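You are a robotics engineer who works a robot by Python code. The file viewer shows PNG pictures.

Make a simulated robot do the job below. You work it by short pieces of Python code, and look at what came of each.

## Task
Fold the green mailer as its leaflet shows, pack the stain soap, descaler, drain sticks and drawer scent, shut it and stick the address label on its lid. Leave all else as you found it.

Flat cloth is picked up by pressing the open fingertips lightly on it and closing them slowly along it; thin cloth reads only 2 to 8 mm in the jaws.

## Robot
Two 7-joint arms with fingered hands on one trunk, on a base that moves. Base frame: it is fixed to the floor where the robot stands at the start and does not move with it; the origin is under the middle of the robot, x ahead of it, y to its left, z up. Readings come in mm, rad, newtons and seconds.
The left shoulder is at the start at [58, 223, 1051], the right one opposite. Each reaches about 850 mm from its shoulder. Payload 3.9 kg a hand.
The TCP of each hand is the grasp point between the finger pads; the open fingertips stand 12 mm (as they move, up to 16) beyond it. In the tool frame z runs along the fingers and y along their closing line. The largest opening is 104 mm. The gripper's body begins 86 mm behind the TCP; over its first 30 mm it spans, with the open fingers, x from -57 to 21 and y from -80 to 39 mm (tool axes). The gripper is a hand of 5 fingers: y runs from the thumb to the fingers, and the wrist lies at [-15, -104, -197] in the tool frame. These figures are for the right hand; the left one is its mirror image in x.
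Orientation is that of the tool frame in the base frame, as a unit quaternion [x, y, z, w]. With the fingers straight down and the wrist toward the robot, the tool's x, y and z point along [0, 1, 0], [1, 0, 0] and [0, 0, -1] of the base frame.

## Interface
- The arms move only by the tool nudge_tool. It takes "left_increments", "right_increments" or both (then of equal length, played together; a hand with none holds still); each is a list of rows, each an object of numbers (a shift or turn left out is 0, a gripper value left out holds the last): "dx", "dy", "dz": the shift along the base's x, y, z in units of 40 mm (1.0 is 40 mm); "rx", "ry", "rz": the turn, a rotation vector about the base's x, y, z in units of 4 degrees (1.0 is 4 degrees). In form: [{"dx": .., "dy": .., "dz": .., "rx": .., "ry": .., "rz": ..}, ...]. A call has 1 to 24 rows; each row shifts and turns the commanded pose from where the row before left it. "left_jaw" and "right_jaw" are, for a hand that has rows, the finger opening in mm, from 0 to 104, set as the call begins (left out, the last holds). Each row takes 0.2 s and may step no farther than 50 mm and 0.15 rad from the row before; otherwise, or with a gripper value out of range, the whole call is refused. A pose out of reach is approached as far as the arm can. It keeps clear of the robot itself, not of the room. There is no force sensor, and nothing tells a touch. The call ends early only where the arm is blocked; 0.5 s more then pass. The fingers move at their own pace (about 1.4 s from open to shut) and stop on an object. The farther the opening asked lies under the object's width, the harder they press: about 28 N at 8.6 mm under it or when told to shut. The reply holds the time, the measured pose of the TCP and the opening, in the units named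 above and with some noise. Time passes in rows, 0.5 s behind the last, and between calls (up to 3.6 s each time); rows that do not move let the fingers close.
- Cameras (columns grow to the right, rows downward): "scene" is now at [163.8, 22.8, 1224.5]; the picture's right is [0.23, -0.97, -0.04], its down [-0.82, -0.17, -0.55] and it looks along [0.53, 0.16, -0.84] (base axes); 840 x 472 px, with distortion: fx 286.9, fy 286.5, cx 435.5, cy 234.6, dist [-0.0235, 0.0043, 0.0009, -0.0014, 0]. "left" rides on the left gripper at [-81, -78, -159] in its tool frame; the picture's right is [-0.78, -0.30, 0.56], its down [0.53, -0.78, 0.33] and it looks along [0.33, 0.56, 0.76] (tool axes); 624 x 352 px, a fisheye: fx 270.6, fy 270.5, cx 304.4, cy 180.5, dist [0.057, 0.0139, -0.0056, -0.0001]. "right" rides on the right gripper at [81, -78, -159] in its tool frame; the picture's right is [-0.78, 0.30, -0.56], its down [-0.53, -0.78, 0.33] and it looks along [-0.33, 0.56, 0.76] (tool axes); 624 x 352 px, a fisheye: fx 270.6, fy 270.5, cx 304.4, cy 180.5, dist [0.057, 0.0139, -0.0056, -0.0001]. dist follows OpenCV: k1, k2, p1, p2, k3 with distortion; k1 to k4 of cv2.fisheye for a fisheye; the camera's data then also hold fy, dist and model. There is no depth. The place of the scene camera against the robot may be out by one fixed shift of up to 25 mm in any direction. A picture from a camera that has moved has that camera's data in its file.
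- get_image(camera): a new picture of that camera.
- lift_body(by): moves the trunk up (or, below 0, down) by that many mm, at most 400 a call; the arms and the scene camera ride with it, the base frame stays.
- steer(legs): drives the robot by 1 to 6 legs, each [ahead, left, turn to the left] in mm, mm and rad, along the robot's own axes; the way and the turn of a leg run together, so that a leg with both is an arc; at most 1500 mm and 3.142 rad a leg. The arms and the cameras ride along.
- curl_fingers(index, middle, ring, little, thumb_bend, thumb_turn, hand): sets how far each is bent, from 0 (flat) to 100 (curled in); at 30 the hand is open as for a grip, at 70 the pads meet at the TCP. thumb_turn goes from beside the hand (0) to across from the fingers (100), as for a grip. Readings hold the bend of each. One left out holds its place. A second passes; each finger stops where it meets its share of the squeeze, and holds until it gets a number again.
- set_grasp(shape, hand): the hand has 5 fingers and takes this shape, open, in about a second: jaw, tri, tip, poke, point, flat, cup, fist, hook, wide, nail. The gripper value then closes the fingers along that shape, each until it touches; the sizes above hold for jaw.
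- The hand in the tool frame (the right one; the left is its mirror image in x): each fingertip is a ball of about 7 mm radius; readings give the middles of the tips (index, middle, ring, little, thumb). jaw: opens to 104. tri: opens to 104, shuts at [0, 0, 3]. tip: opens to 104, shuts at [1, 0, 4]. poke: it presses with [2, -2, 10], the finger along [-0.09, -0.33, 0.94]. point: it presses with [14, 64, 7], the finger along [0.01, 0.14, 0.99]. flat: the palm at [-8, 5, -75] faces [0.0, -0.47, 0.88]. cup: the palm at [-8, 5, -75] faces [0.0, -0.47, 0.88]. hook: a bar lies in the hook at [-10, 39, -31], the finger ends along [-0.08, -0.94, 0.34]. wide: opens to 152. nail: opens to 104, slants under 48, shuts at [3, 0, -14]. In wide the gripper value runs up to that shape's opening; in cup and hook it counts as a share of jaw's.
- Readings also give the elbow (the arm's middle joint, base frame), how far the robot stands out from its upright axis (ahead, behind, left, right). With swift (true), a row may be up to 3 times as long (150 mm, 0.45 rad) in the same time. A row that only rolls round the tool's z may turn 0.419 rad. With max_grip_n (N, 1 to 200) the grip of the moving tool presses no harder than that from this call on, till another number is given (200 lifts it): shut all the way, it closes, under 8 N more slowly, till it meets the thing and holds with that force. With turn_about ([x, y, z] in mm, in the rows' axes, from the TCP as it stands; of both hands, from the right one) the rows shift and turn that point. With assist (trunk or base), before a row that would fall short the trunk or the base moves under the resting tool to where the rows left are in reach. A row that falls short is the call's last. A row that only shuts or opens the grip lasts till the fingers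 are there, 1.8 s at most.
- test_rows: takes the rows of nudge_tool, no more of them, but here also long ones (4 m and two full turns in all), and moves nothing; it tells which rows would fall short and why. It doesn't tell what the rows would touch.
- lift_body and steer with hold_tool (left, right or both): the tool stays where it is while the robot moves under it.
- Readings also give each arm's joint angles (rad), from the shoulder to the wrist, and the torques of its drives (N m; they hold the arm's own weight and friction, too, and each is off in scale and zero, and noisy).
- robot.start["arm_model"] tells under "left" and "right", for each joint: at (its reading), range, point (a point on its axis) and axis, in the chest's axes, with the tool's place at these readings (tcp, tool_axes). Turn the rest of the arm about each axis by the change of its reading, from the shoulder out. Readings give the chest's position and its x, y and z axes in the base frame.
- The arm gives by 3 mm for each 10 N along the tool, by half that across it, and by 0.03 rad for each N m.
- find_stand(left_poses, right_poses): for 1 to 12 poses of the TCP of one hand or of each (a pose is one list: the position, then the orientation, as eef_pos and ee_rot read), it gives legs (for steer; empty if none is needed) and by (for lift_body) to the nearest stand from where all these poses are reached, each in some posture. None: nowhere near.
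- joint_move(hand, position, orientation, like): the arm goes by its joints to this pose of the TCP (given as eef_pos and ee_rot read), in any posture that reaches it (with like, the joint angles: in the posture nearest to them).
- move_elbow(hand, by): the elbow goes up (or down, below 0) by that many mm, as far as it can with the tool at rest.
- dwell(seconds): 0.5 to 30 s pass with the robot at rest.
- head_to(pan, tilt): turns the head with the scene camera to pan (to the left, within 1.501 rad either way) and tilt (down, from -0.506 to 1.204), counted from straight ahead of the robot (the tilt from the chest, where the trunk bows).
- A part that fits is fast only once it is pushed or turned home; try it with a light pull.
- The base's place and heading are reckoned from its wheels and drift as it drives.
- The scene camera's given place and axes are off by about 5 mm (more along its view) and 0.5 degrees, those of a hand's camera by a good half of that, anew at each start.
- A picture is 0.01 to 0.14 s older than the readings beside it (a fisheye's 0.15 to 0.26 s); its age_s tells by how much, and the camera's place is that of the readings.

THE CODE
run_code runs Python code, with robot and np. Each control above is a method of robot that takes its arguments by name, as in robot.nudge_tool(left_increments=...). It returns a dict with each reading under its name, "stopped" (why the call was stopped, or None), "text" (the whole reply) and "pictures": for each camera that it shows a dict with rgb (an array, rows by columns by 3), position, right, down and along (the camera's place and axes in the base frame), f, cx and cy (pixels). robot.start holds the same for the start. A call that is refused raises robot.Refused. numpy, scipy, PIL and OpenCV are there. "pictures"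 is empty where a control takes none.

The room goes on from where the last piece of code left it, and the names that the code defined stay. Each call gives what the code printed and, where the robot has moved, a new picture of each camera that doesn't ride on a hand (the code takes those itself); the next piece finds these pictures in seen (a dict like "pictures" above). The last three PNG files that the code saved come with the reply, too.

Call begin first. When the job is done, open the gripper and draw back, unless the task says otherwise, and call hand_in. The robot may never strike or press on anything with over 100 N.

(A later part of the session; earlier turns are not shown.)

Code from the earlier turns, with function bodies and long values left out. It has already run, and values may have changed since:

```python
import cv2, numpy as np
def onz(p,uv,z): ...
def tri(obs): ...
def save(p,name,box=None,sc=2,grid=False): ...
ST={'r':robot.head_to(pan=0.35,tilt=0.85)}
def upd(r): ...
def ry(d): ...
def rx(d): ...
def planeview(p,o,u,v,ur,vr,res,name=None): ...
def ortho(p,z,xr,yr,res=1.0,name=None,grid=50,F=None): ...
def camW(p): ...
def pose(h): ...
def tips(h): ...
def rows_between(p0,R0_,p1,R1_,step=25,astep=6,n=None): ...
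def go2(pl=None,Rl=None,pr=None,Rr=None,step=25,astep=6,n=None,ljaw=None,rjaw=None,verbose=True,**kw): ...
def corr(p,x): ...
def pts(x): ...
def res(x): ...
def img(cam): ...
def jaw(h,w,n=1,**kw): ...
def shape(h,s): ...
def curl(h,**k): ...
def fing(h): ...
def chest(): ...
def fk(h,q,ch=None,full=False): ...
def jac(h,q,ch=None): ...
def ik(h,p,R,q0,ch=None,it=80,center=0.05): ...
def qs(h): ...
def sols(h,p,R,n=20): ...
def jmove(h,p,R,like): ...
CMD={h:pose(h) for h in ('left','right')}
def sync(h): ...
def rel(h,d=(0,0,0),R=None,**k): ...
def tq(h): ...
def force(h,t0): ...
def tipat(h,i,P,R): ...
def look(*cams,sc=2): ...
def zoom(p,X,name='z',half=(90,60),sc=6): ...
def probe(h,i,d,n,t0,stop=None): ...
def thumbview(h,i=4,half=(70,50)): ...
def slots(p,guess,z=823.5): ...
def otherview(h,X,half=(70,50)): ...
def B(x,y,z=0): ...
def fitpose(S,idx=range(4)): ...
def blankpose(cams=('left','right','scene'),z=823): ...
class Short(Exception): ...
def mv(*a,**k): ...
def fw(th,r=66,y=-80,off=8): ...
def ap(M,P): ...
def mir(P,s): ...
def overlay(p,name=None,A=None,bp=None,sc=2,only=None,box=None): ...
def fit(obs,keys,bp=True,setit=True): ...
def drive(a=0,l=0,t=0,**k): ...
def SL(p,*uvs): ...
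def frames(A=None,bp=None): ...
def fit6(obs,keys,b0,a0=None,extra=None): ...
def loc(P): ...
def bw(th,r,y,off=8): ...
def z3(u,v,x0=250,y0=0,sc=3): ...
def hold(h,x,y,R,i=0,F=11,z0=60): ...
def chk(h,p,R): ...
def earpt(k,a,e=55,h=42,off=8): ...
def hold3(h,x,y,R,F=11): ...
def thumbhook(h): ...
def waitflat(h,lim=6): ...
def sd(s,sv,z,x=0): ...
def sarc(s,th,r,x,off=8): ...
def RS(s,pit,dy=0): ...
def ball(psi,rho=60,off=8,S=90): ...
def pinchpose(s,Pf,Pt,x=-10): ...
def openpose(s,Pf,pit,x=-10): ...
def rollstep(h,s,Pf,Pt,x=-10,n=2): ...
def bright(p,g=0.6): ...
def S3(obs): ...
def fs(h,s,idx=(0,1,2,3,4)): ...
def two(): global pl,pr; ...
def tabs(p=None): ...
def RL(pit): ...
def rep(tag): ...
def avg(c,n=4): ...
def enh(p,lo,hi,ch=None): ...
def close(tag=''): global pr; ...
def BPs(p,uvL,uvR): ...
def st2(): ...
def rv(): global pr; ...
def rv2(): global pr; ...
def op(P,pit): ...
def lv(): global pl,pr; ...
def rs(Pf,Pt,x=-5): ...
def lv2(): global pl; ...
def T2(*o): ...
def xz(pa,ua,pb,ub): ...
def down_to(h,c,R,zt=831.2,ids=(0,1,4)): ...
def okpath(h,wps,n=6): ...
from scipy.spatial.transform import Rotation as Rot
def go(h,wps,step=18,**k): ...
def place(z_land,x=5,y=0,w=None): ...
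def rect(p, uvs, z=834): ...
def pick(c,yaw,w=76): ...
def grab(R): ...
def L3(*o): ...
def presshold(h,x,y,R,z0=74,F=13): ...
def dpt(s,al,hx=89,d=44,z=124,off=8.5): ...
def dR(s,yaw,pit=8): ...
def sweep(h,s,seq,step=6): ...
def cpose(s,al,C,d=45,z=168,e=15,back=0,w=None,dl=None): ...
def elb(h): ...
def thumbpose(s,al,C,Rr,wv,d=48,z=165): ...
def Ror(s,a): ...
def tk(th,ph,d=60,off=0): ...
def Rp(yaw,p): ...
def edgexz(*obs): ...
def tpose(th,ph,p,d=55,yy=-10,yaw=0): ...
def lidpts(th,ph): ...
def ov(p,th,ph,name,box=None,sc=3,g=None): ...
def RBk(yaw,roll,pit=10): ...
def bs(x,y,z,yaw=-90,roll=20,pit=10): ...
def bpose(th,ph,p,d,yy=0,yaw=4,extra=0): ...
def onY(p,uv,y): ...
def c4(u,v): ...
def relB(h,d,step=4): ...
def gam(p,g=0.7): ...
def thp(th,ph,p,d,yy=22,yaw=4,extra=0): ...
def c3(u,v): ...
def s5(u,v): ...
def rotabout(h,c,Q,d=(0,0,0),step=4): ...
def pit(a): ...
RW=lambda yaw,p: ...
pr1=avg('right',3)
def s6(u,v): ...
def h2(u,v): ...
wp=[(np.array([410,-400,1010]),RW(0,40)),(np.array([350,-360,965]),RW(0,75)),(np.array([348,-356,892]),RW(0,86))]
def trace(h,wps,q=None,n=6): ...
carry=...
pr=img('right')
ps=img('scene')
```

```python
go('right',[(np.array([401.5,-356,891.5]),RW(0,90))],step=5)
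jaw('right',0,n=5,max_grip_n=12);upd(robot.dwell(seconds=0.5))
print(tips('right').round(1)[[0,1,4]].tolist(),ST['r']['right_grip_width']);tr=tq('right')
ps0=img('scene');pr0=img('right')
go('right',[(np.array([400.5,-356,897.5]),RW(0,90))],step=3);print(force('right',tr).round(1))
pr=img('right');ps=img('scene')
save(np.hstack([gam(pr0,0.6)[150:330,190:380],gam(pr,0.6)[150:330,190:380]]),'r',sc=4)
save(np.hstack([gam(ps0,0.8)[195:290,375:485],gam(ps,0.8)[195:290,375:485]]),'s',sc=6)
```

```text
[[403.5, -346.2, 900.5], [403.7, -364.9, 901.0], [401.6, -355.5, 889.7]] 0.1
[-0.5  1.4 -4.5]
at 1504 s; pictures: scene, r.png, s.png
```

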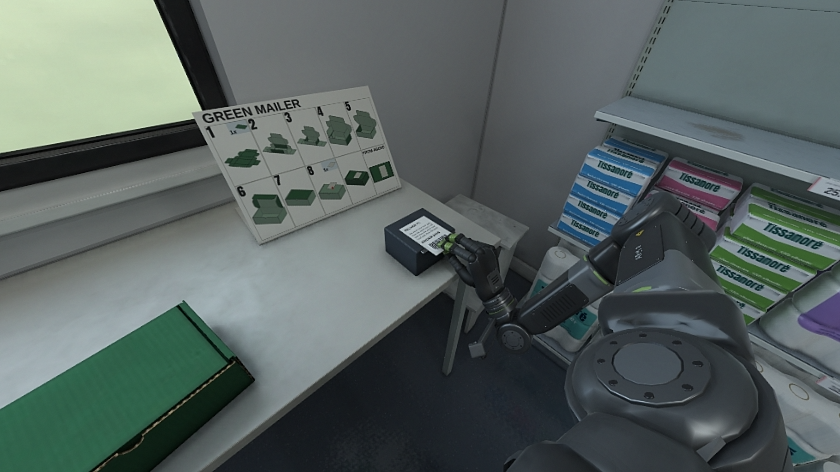

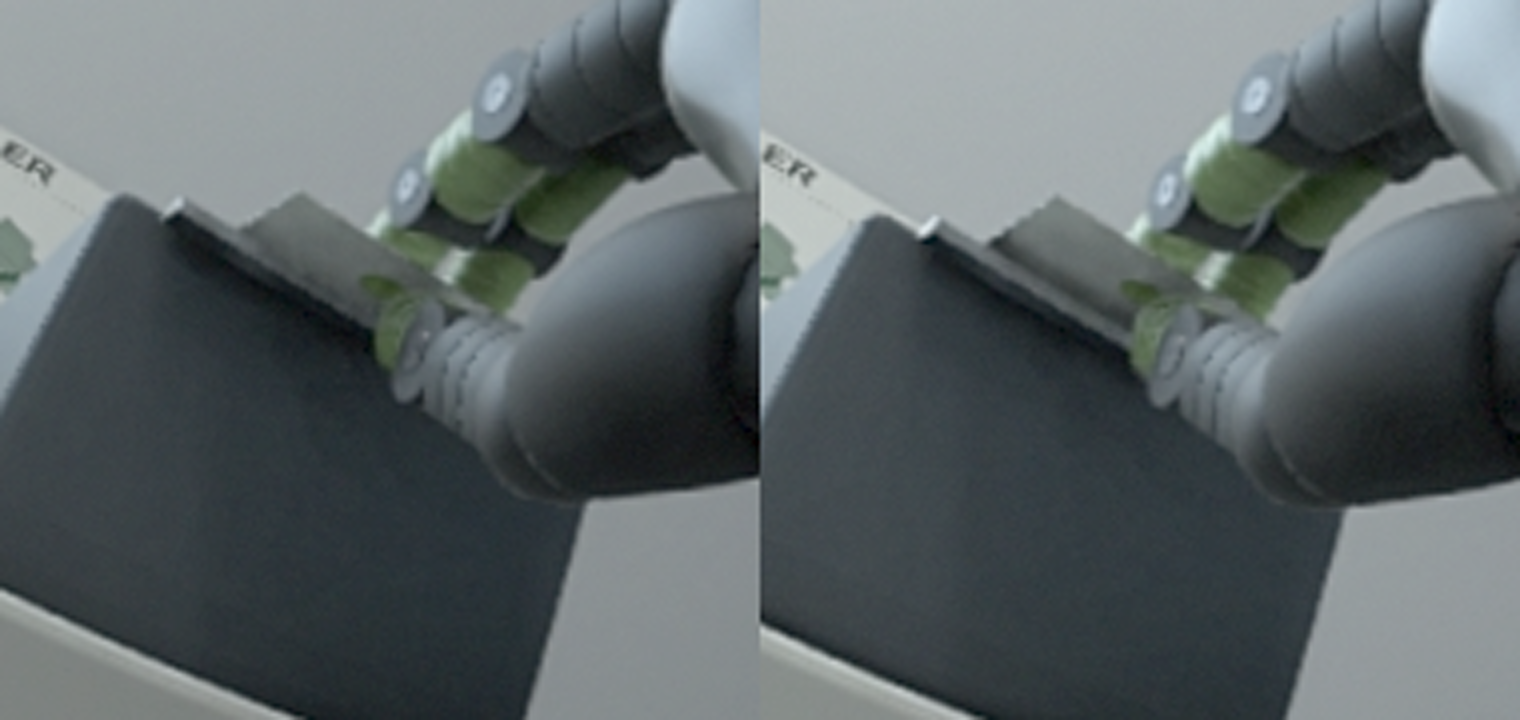

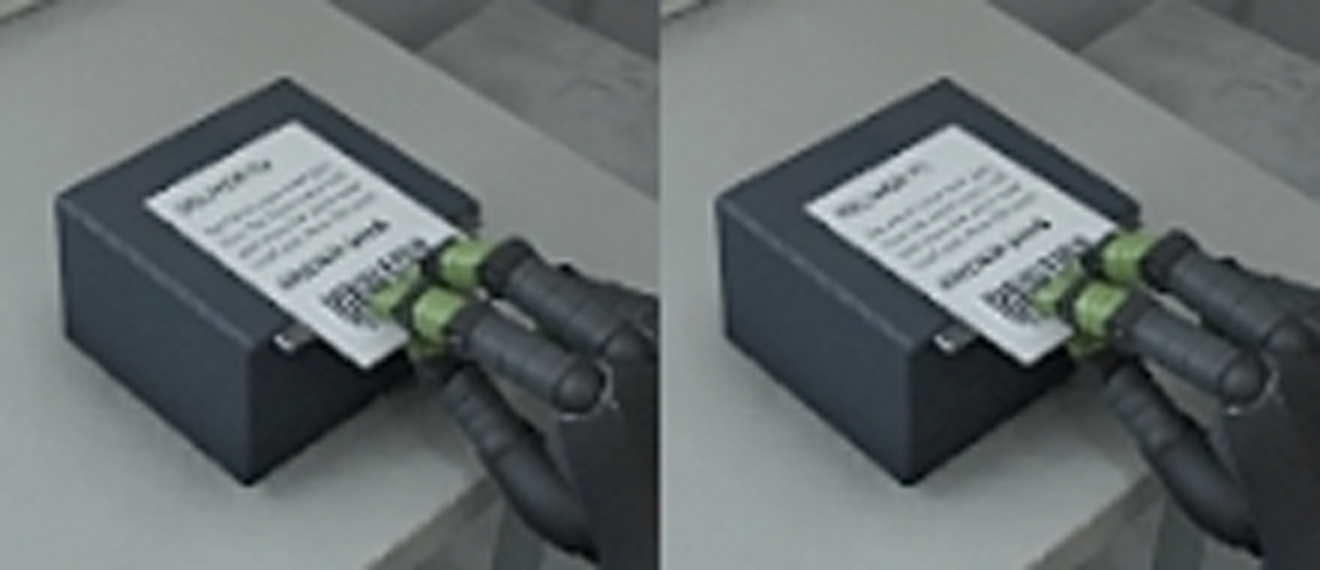

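```python
for z,x in ((905,399),(915,397),(935,395)):
    go('right',[(np.array([x,-356,z]),RW(0,90))],step=4);print(z,force('right',tr).round(1),tips('right').round(0)[4])
pr=img('right');ps=img('scene')
save(gam(pr,0.6),'r',box=(150,120,420,352),sc=4)
save(gam(ps,0.8),'s',box=(370,180,520,300),sc=6,grid=10)
```

```text
905 [-0.1  1.2 -4.4] [ 399. -355.  901.]
915 [-0.1  1.1 -4.6] [ 396. -354.  909.]
935 [ 0.7  1.3 -4.1] [ 394. -354.  931.]
at 1508 s; pictures: scene, r.png, s.png
```

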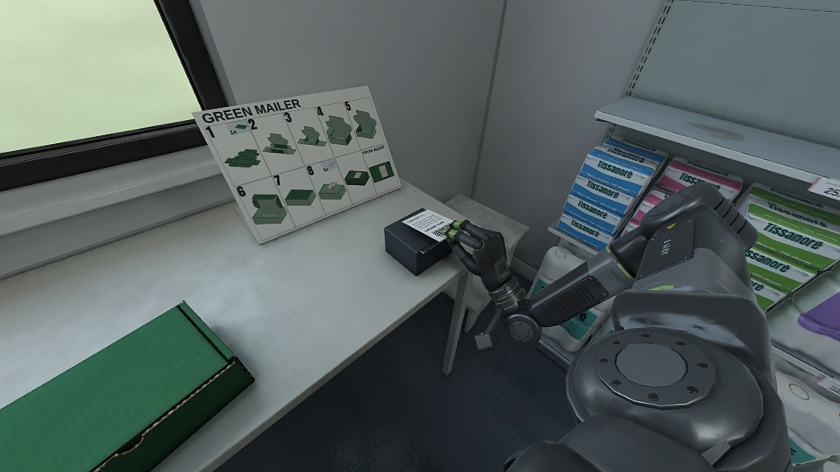

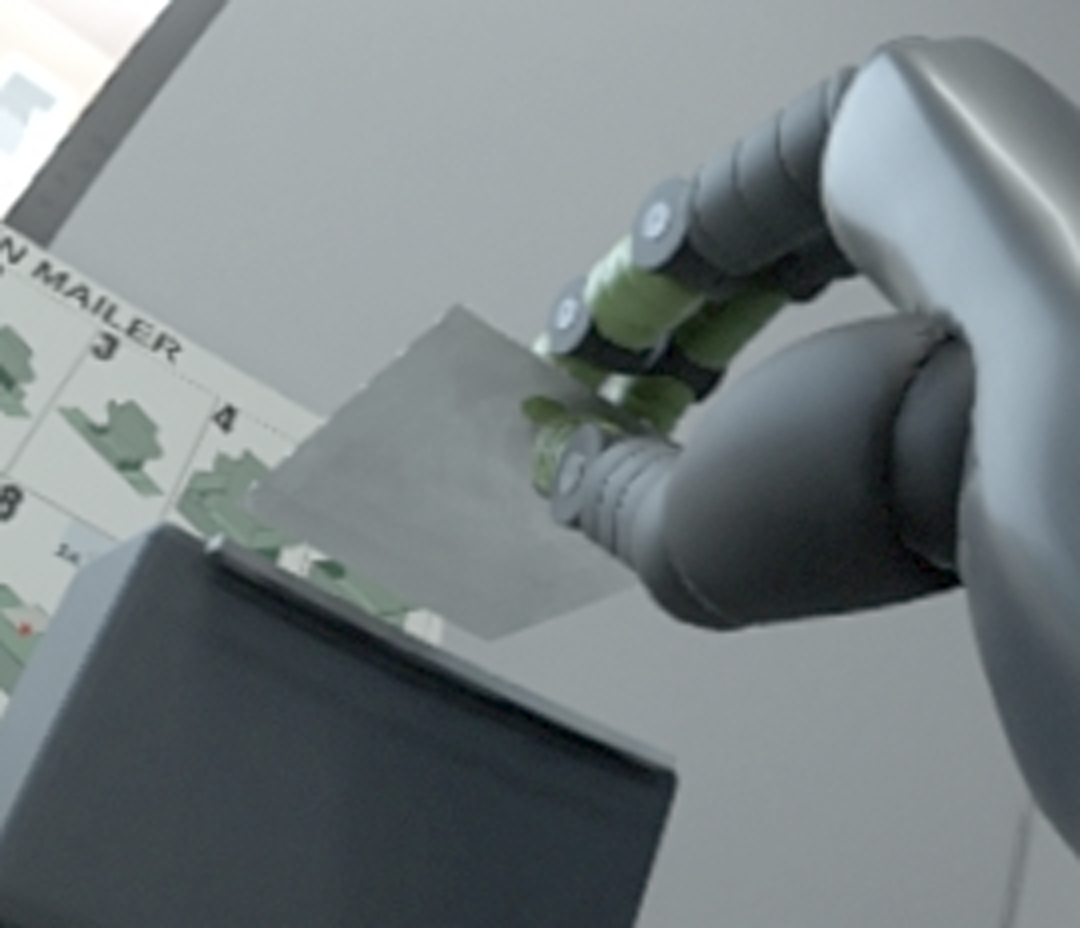

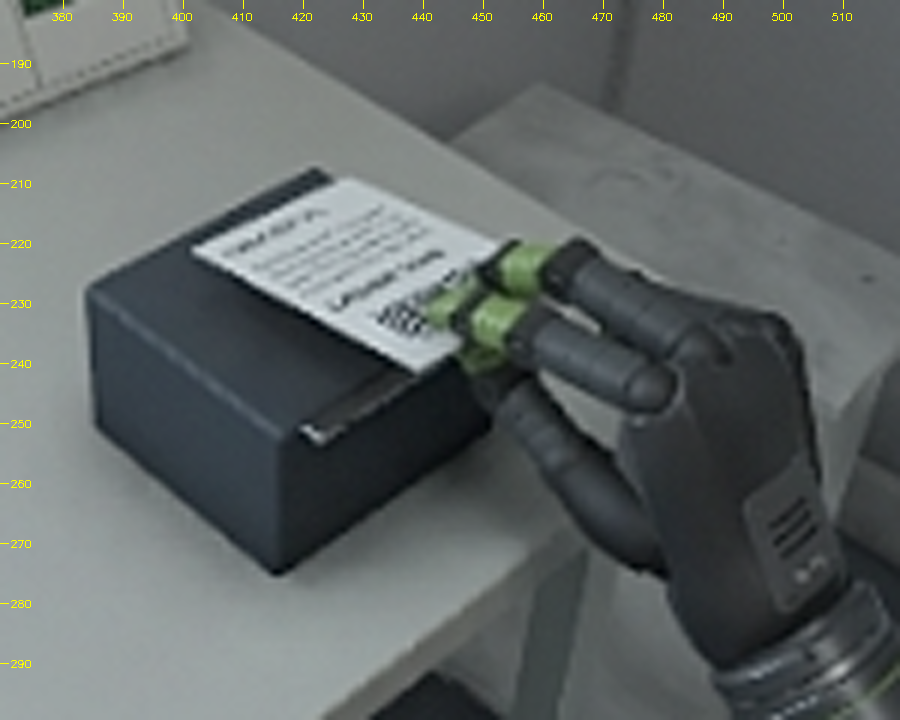

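```python
def r4(u,v): return (150+u/4-.38,120+v/4-.38)
def s6b(u,v): return (370+u/6-.42,180+v/6-.42)
p,R=pose('right')
for nm,a,b in [('FL',(190,250),(247,497)),('FR',(347,177),(491,640)),('NL',(418,374),(457,303))]:
    r=tri([(ps,s6b(*a)),(pr,r4(*b))]);print(nm,r[0].round(1),r[1],R.inv().apply(r[0]-p).round(1))
carry=[(np.array([450,-330,1010]),RW(5,84)),(np.array([520,-150,1020]),RW(10,82)),(np.array([505,40,1020]),RW(10,82)),(B(-45,-19,170),Rp(0,83)),(B(-45,-19,112),Rp(0,83))]
trace('right',carry)
```

```text
FL [ 497.8 -318.6  919.2] [3.4, 3.4] [ 37.4 -16.1 104.9]
FR [ 495.4 -392.9  916.3] [1.9, 1.9] [-36.9 -19.1 102.6]
NL [ 386.1 -316.3  935.9] [1.6, 1.6] [39.3  0.8 -6.9]
[ 450 -330 1010] [ 0.47  1.68 -1.16  2.14  1.65  1.35 -0.42] 0.0 0.37 [  53. -483. 1128.] [ 245. -363.  927.]
[ 520 -150 1020] [ 0.26  0.93 -0.53  2.22  1.84  0.71 -1.17] 0.0 0.29 [ 101. -412.  912.] [ 316. -201.  944.]
[ 505   40 1020] [ 0.47  0.37 -0.91  2.16  1.87  0.85 -1.76] 0.0 0.35 [ 175. -260.  825.] [301. -11. 944.]
[446. 138. 992.] [ 0.33  0.11 -1.08  2.03  1.54  0.89 -1.77] 0.0 0.48 [ 137. -172.  794.] [243.  86. 912.]
[446. 138. 934.] [ 0.25  0.12 -1.06  1.89  1.32  0.89 -1.52] 0.0 0.52 [ 110. -178.  788.] [243.  86. 854.]
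at 1508 s; pictures: none, as the robot has not moved
```

```python
upd(robot.head_to(pan=0.1,tilt=0.8))
for w in carry[:4]:
    go('right',[w],step=16);print(pose('right')[0].round(0),elb('right'),qs('right').round(2))
upd(robot.dwell(seconds=0.5))
pr=img('right');ps=avg('scene',3);pl=img('left')
save(gam(pr,0.7),'r',sc=2);save(gam(ps,0.8),'s',box=(360,150,600,350),sc=5,grid=10);save(gam(pl,0.8),'l',sc=2)
```

```text
[ 450. -331. 1008.] [  39. -485. 1112.] [ 1.15  1.66 -1.8   2.14  1.62  1.28 -0.45]
[ 519. -150. 1019.] [ 181. -452. 1047.] [ 1.24  1.18 -1.73  2.22  1.95  1.25 -0.97]
[ 505.   42. 1019.] [ 309. -312.  979.] [ 1.2   0.55 -1.7   2.16  2.09  1.53 -1.47]
[445. 137. 991.] [ 317. -211.  921.] [ 1.07  0.22 -1.75  2.04  1.96  1.68 -1.64]
at 1520 s; pictures: scene, r.png, s.png, l.png
```

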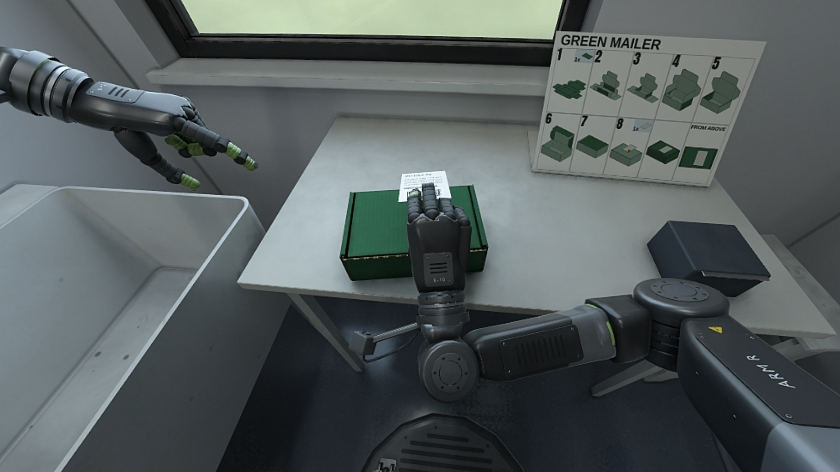

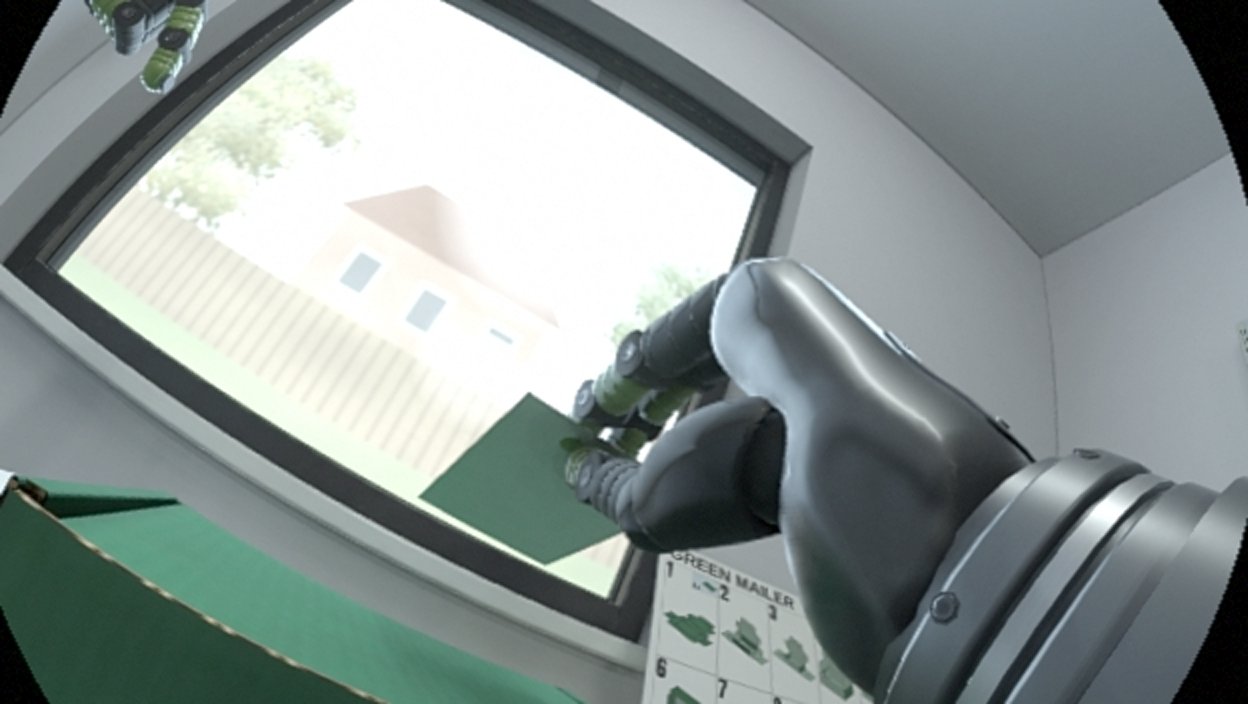

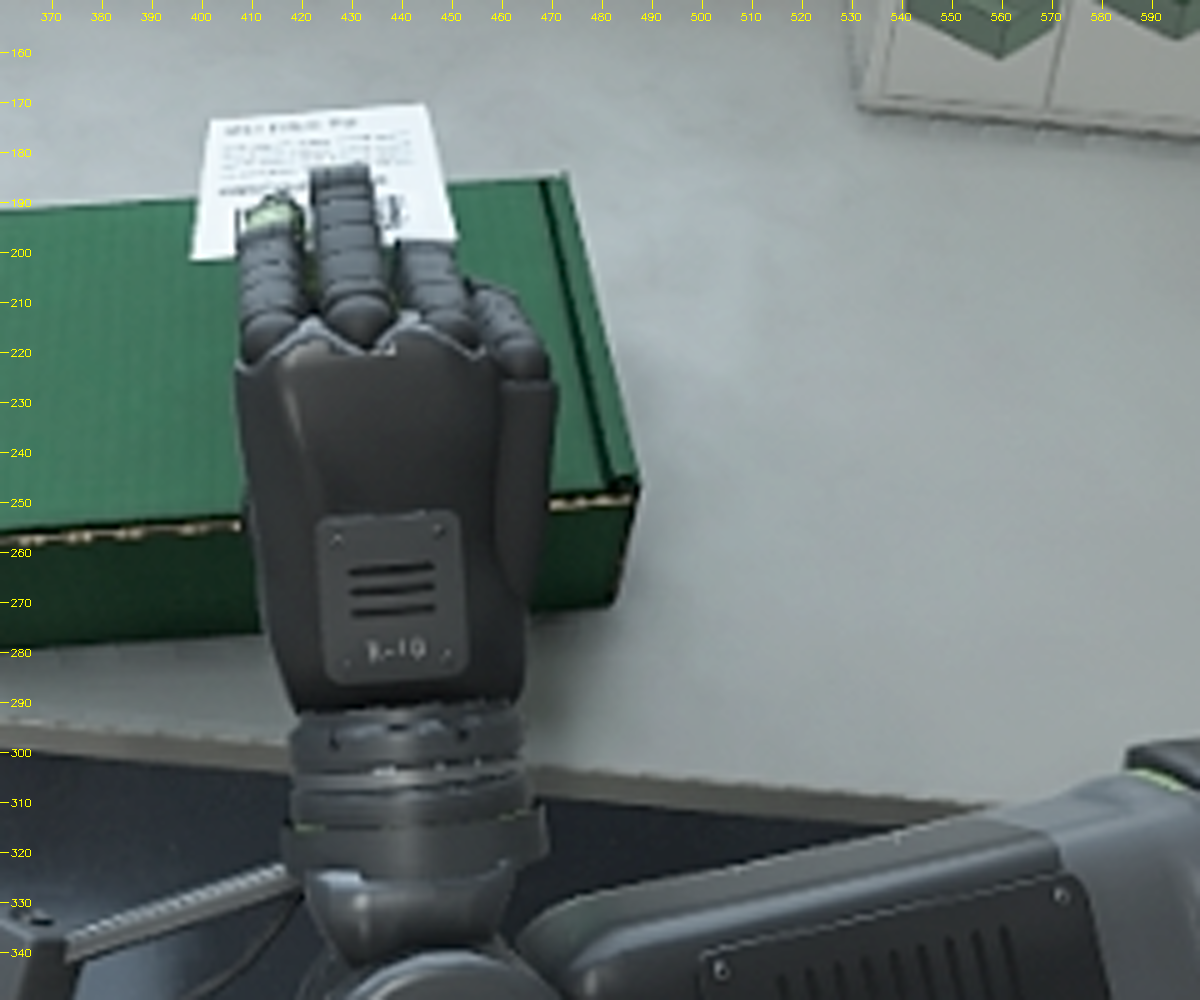

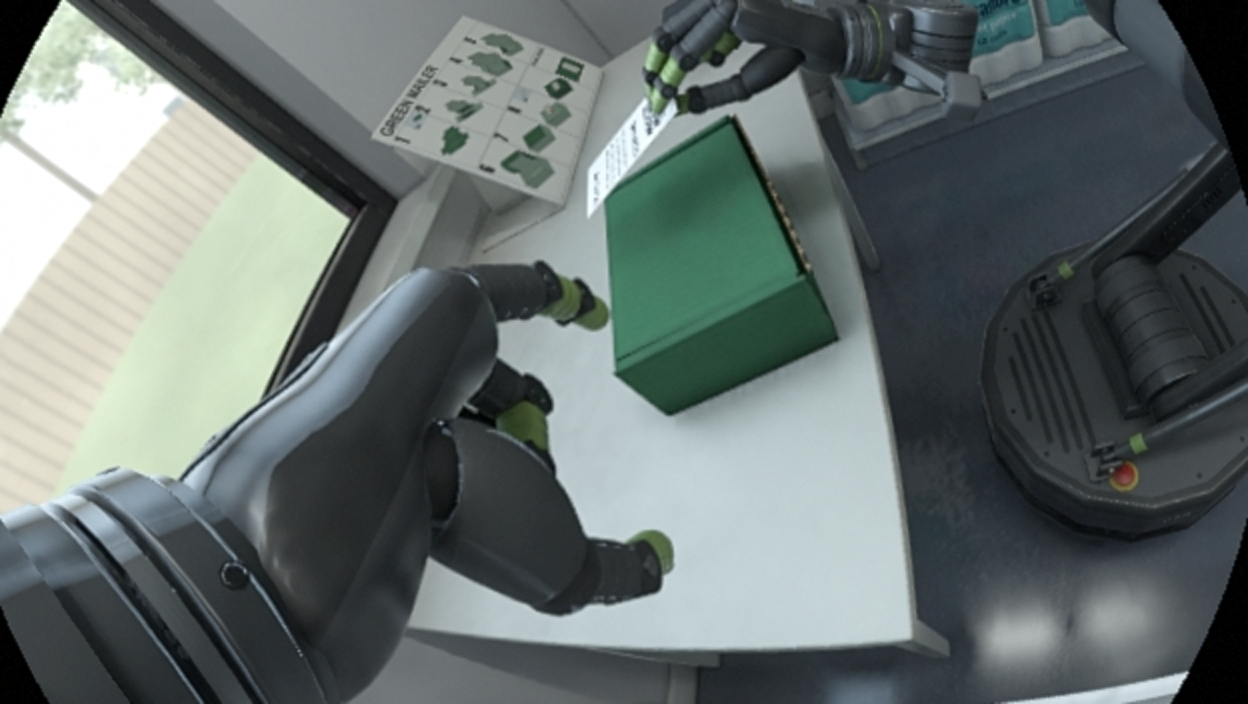

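```python
shape('left','point')
RLp=Rp(-85,0)
wp=[tipat('left',0,B(50,130,170),RLp),tipat('left',0,B(50,60,130),RLp)]
print(okpath('left',wp));go('left',wp,step=16)
go('right',[(B(-45,-19,135),Rp(0,83))],step=10)
upd(robot.dwell(seconds=0.5));print(elb('left'),elb('right'))
pr=img('right');ps=avg('scene',3);pl=avg('left',2)
save(gam(ps,0.8),'s',box=(330,160,510,300),sc=6,grid=10);save(gam(pl,0.8),'l',sc=2)
```

```text
(np.True_, np.float64(0.0), np.float64(0.51))
[ 254.  541. 1054.] [ 306. -209.  908.]
at 1526 s; pictures: scene, s.png, l.png
```

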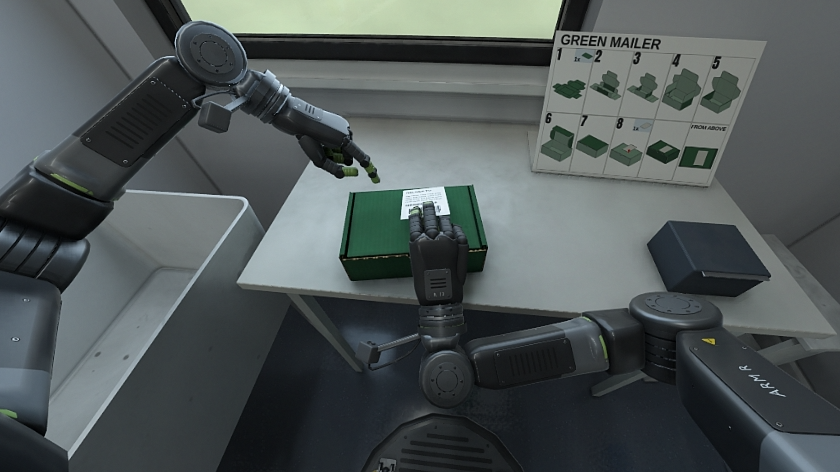

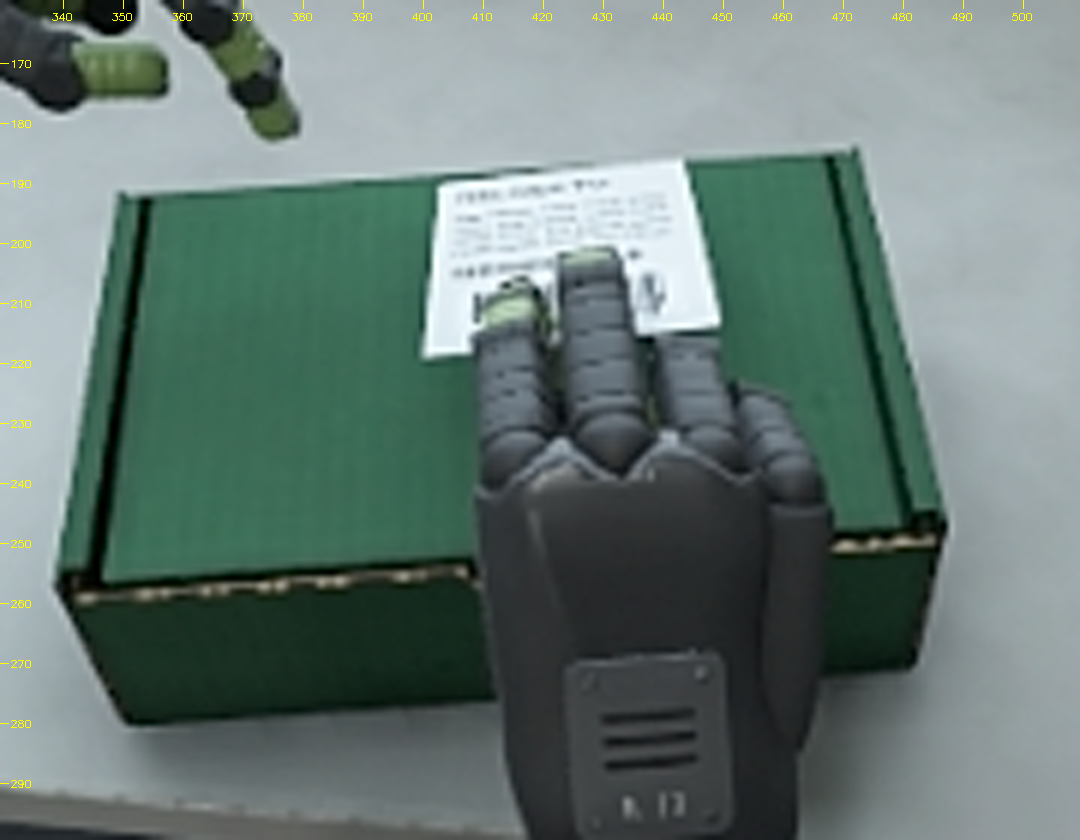

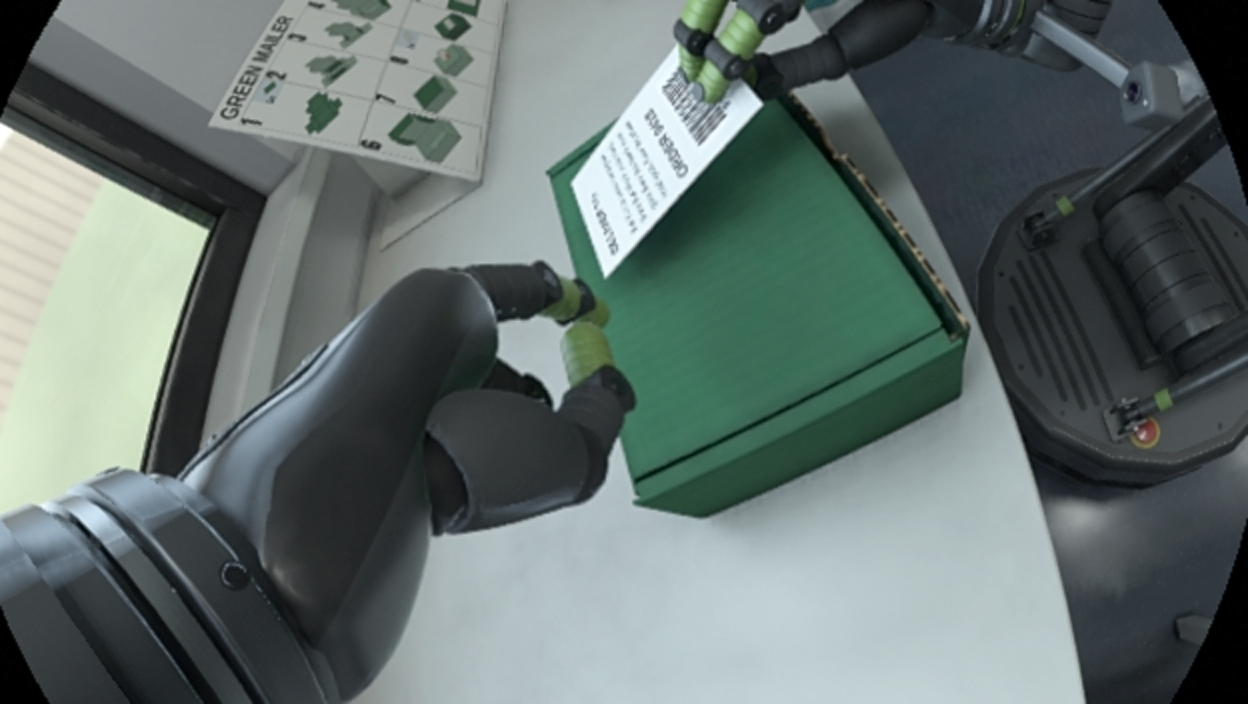

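```python
def s6c(u,v): return (330+u/6-.42,160+v/6-.42)
for nm,a,b in [('lab FL',(439,183),(605,278)),('lab FR',(683,159),(570,184)),('lab NL',(421,359),(763,103)),('lab NR',(721,327),(679,44)),
               ('box BL',(119,192),(633,503)),('box BR',(858,147),(545,174)),('lid BL',(152,198),(634,481)),('lid FL',(104,583),(942,328)),('box FLb',(128,724),(962,395))]:
    print(nm,L3((ps,s6c(*a)),(pl,h2(*b))))
print(loc(tips('right'))[[0,1,4]].round(1).tolist())
print('lid corners scene',loc(onz(ps,[s6c(152,198),s6c(826,156),s6c(902,527),s6c(104,583)],822+76)).round(1).tolist())
```

```text
lab FL ([55.5, 15.6, 93.1], [0.6, 0.6])
lab FR ([57.1, -61.5, 96.7], [0.1, 0.1])
lab NL ([-54.3, 16.7, 133.1], [0.4, 0.4])
lab NR ([-42.7, -62.5, 128.8], [2.1, 2.1])
box BL ([84.3, 123.6, 71.8], [0.5, 0.5])
box BR ([85.8, -123.7, 71.8], [0.1, 0.1])
lid BL ([81.8, 112.9, 70.2], [0.8, 0.8])
lid FL ([-70.9, 112.1, 66.9], [1.2, 1.2])
box FLb ([-74.4, 122.5, -3.9], [1.6, 1.6])
[[-38.8, -10.1, 138.9], [-38.3, -28.3, 139.7], [-43.5, -18.9, 129.1]]
lid corners scene [[76.4, 110.7, 76.0], [77.6, -111.3, 76.0], [-75.7, -110.1, 76.0], [-76.5, 108.3, 76.0]]
at 1526 s; pictures: none, as the robot has not moved
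```

```python
go('right',[(B(-39.5,-15.8,122),Rp(0,83)),(B(-39.5,-15.8,114),Rp(0,83))],step=5)
go('left',[tipat('left',0,B(48,45,118),RLp)],step=10)
upd(robot.dwell(seconds=0.5))
pr=img('right');ps=avg('scene',3);pl=avg('left',2)
save(gam(ps,0.8),'s',box=(330,160,510,300),sc=6,grid=10);save(gam(pl,0.8),'l',box=(240,0,520,200),sc=4,grid=20);save(gam(pr,0.7),'r',box=(60,130,400,352),sc=3)
```

```text
at 1529 s; pictures: scene, s.png, l.png, r.png
```

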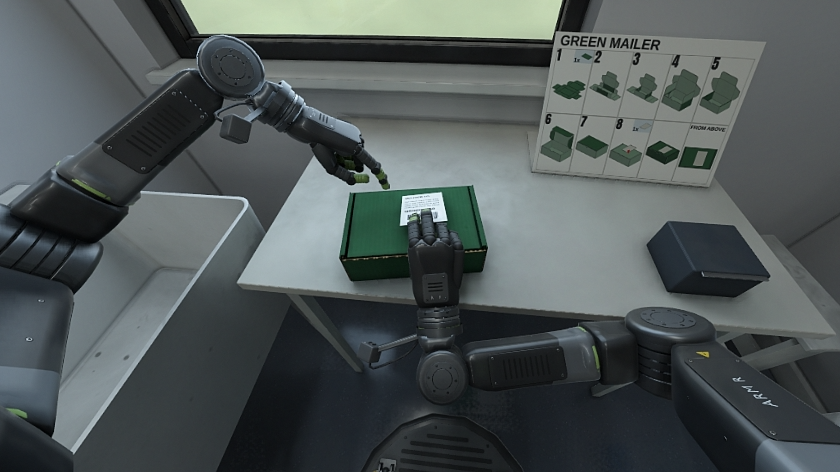

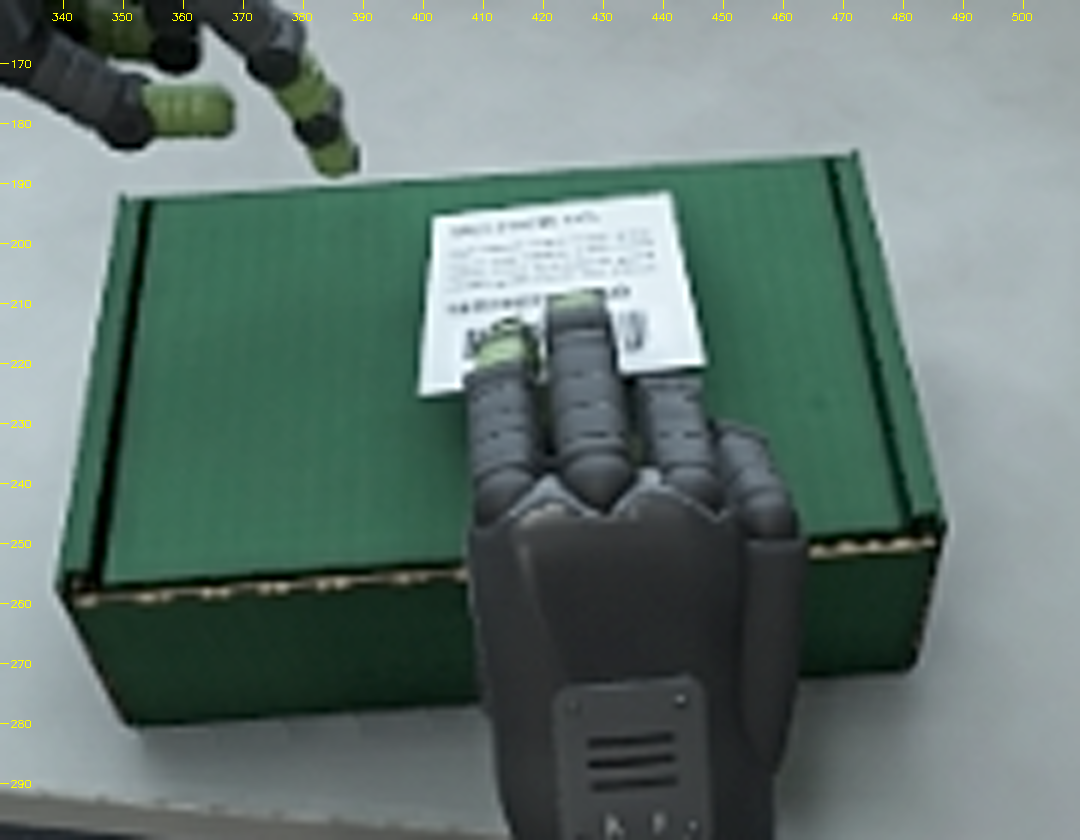

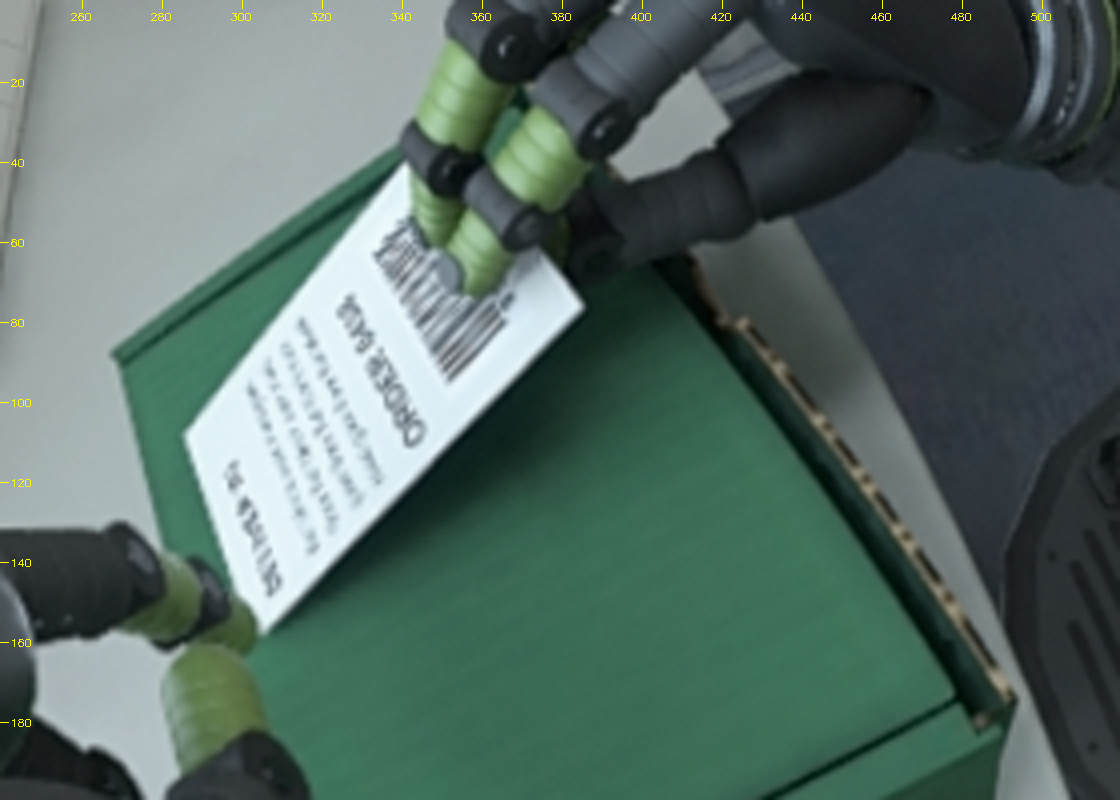

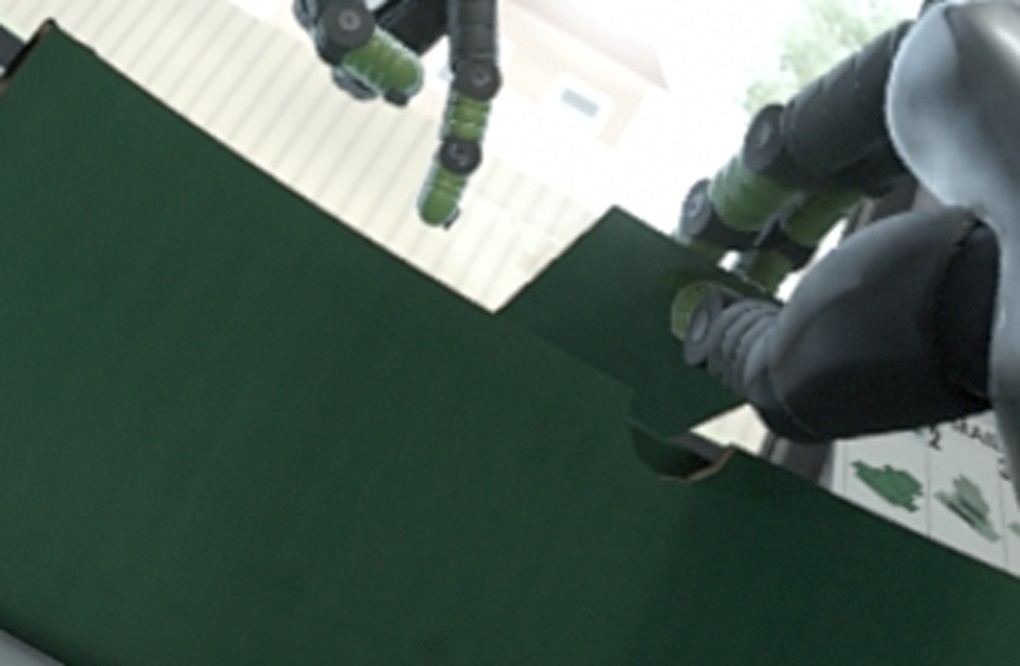

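```python
def l4(u,v): return (240+u/4-.38,v/4-.38)
for nm,a,b in [('lab FL',(433,216),(262,637)),('lab FR',(670,192),(184,435)),('lab NL',(417,397),(584,306)),
               ('box BR',(858,150),(110,354)),('lid FL',(104,584),(956,699))]:
    print(nm,L3((ps,s6c(*a)),(pl,l4(*b))))
print('scene on lid plane: label far',loc(onz(ps,[s6c(433,216),s6c(670,192)],822+79)).round(1).tolist(),'lid',loc(onz(ps,[s6c(152,200),s6c(826,158),s6c(902,528),s6c(104,584)],822+76)).round(1).tolist())
print(loc(tips('right'))[[0,1,4]].round(1).tolist(),loc(tips('left'))[0].round(1))
```

```text
lab FL ([58.2, 19.5, 77.1], [1.3, 1.3])
lab FR ([61.7, -57.8, 79.6], [0.2, 0.2])
lab NL ([-48.6, 19.9, 113.5], [0.1, 0.1])
box BR ([82.9, -123.2, 74.4], [0.0, 0.0])
lid FL ([-72.3, 111.3, 69.9], [0.9, 0.9])
scene on lid plane: label far [[58.0, 18.9, 79.0], [62.7, -57.9, 79.0]] lid [[76.9, 111.1, 76.0], [78.1, -111.5, 76.0], [-75.2, -110.3, 76.0], [-76.0, 108.7, 76.0]]
[[-33.1, -6.4, 117.7], [-32.6, -24.6, 118.5], [-37.8, -15.2, 107.9]] [ 45.6  44.9 121.2]
at 1529 s; pictures: none, as the robot has not moved
```

```python
go('right',[(B(-39.5,-15.8,110),Rp(0,83))],step=3)
go('left',[tipat('left',0,B(50,-19,112),RLp),tipat('left',0,B(50,-19,96),RLp)],step=8)
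upd(robot.dwell(seconds=0.5));tl=tq('left')
for k in range(10):
    relB('left',[0,0,-1.7]);f=force('left',tl);print(loc(tips('left'))[0].round(1),f.round(1))
    if f[2]>2.2: break
pr=img('right');ps=img('scene');pl=img('left')
save(gam(ps,0.8),'s',box=(330,160,510,300),sc=6,grid=10);save(gam(pl,0.8),'l',box=(240,0,520,240),sc=4,grid=20)
```

```text
[ 47.3 -18.3  95.5] [-0.2 -0.2 -0. ]
[ 47.6 -19.2  94.1] [-0.3  0.5  0.8]
[ 47.9 -17.8  92.2] [-0.5  0.6  0.8]
[ 48.  -19.9  91.5] [-0.2  0.4  0.6]
[ 49.8 -20.2  89.1] [0.1 0.4 2.6]
at 1535 s; pictures: scene, s.png, l.png
```

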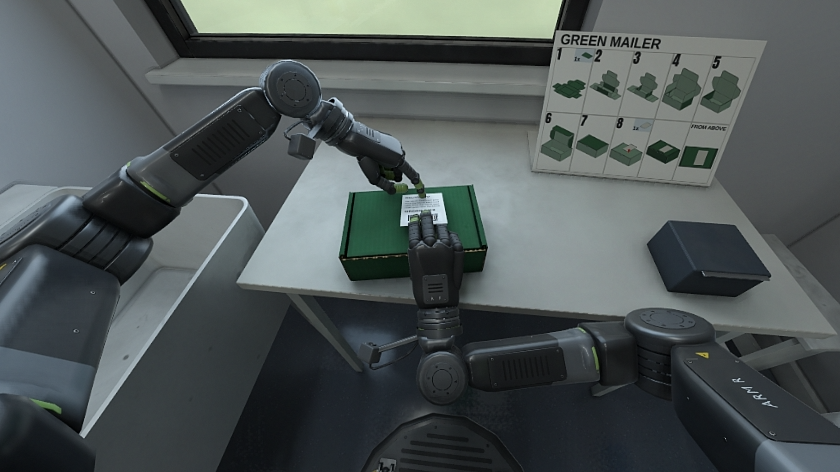

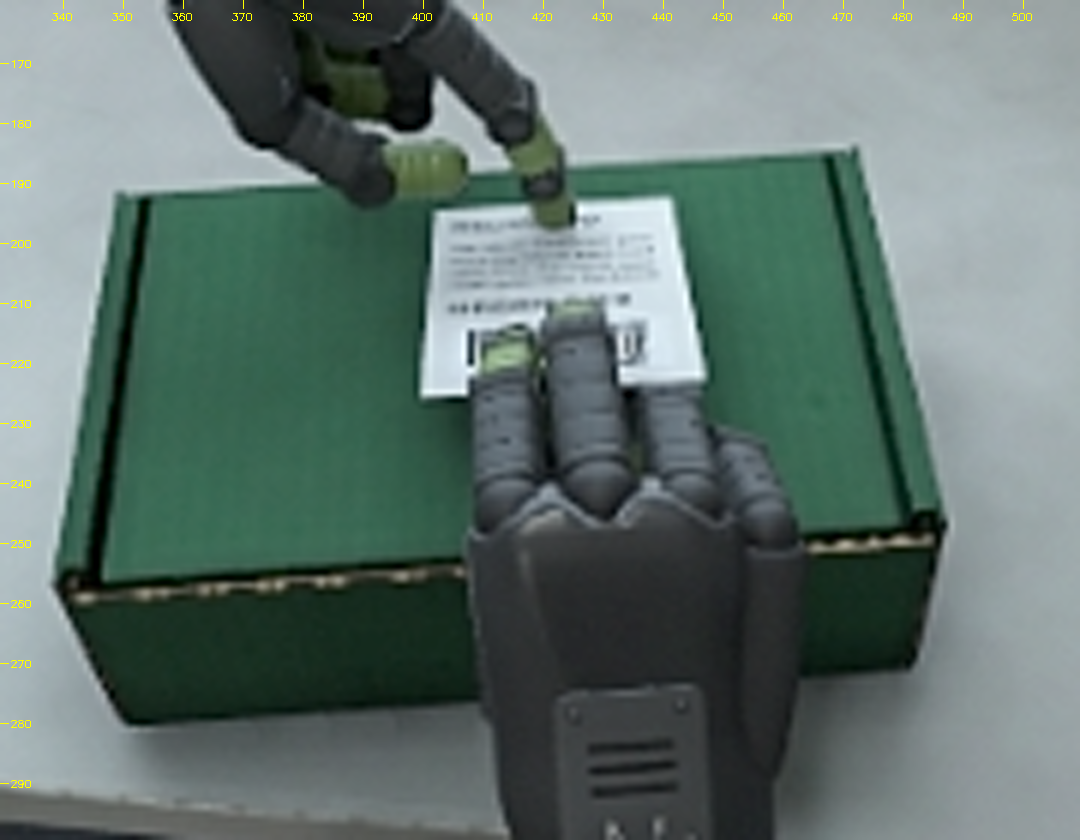

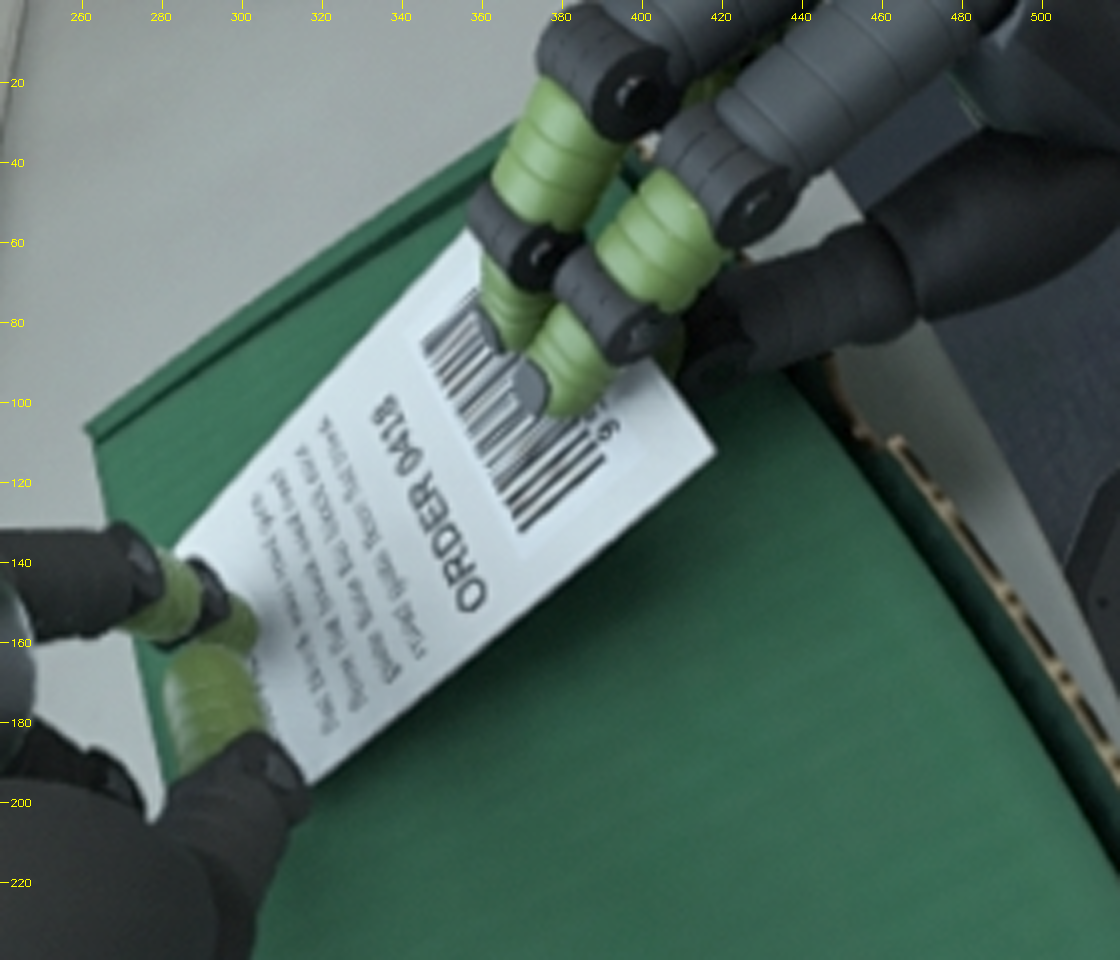

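```python
jaw('right',12,n=4);print(loc(tips('right'))[[0,1,4]].round(1).tolist(),force('left',tl).round(1))
relB('left',[0,0,-1]);print(force('left',tl).round(1))
relB('right',[-12,0,0],step=3);print(force('left',tl).round(1))
pl0=img('left')
relB('right',[-22,0,1],step=4);print(force('left',tl).round(1))
upd(robot.dwell(seconds=0.5))
ps=img('scene');pl=img('left')
save(gam(ps,0.8),'s',box=(330,160,510,300),sc=6,grid=10);save(np.hstack([gam(pl0,0.8)[0:240,240:520],gam(pl,0.8)[0:240,240:520]]),'l',sc=2.5)
```

```text
[[-32.1, -5.3, 121.4], [-32.4, -21.4, 120.9], [-37.1, -13.5, 99.5]] [ 0.4 -0.   2.3]
[-0.1 -0.   3.1]
[-0.3 -0.9  1.4]
[ 0.  -0.1 -0.4]
at 1541 s; pictures: scene, s.png, l.png
```

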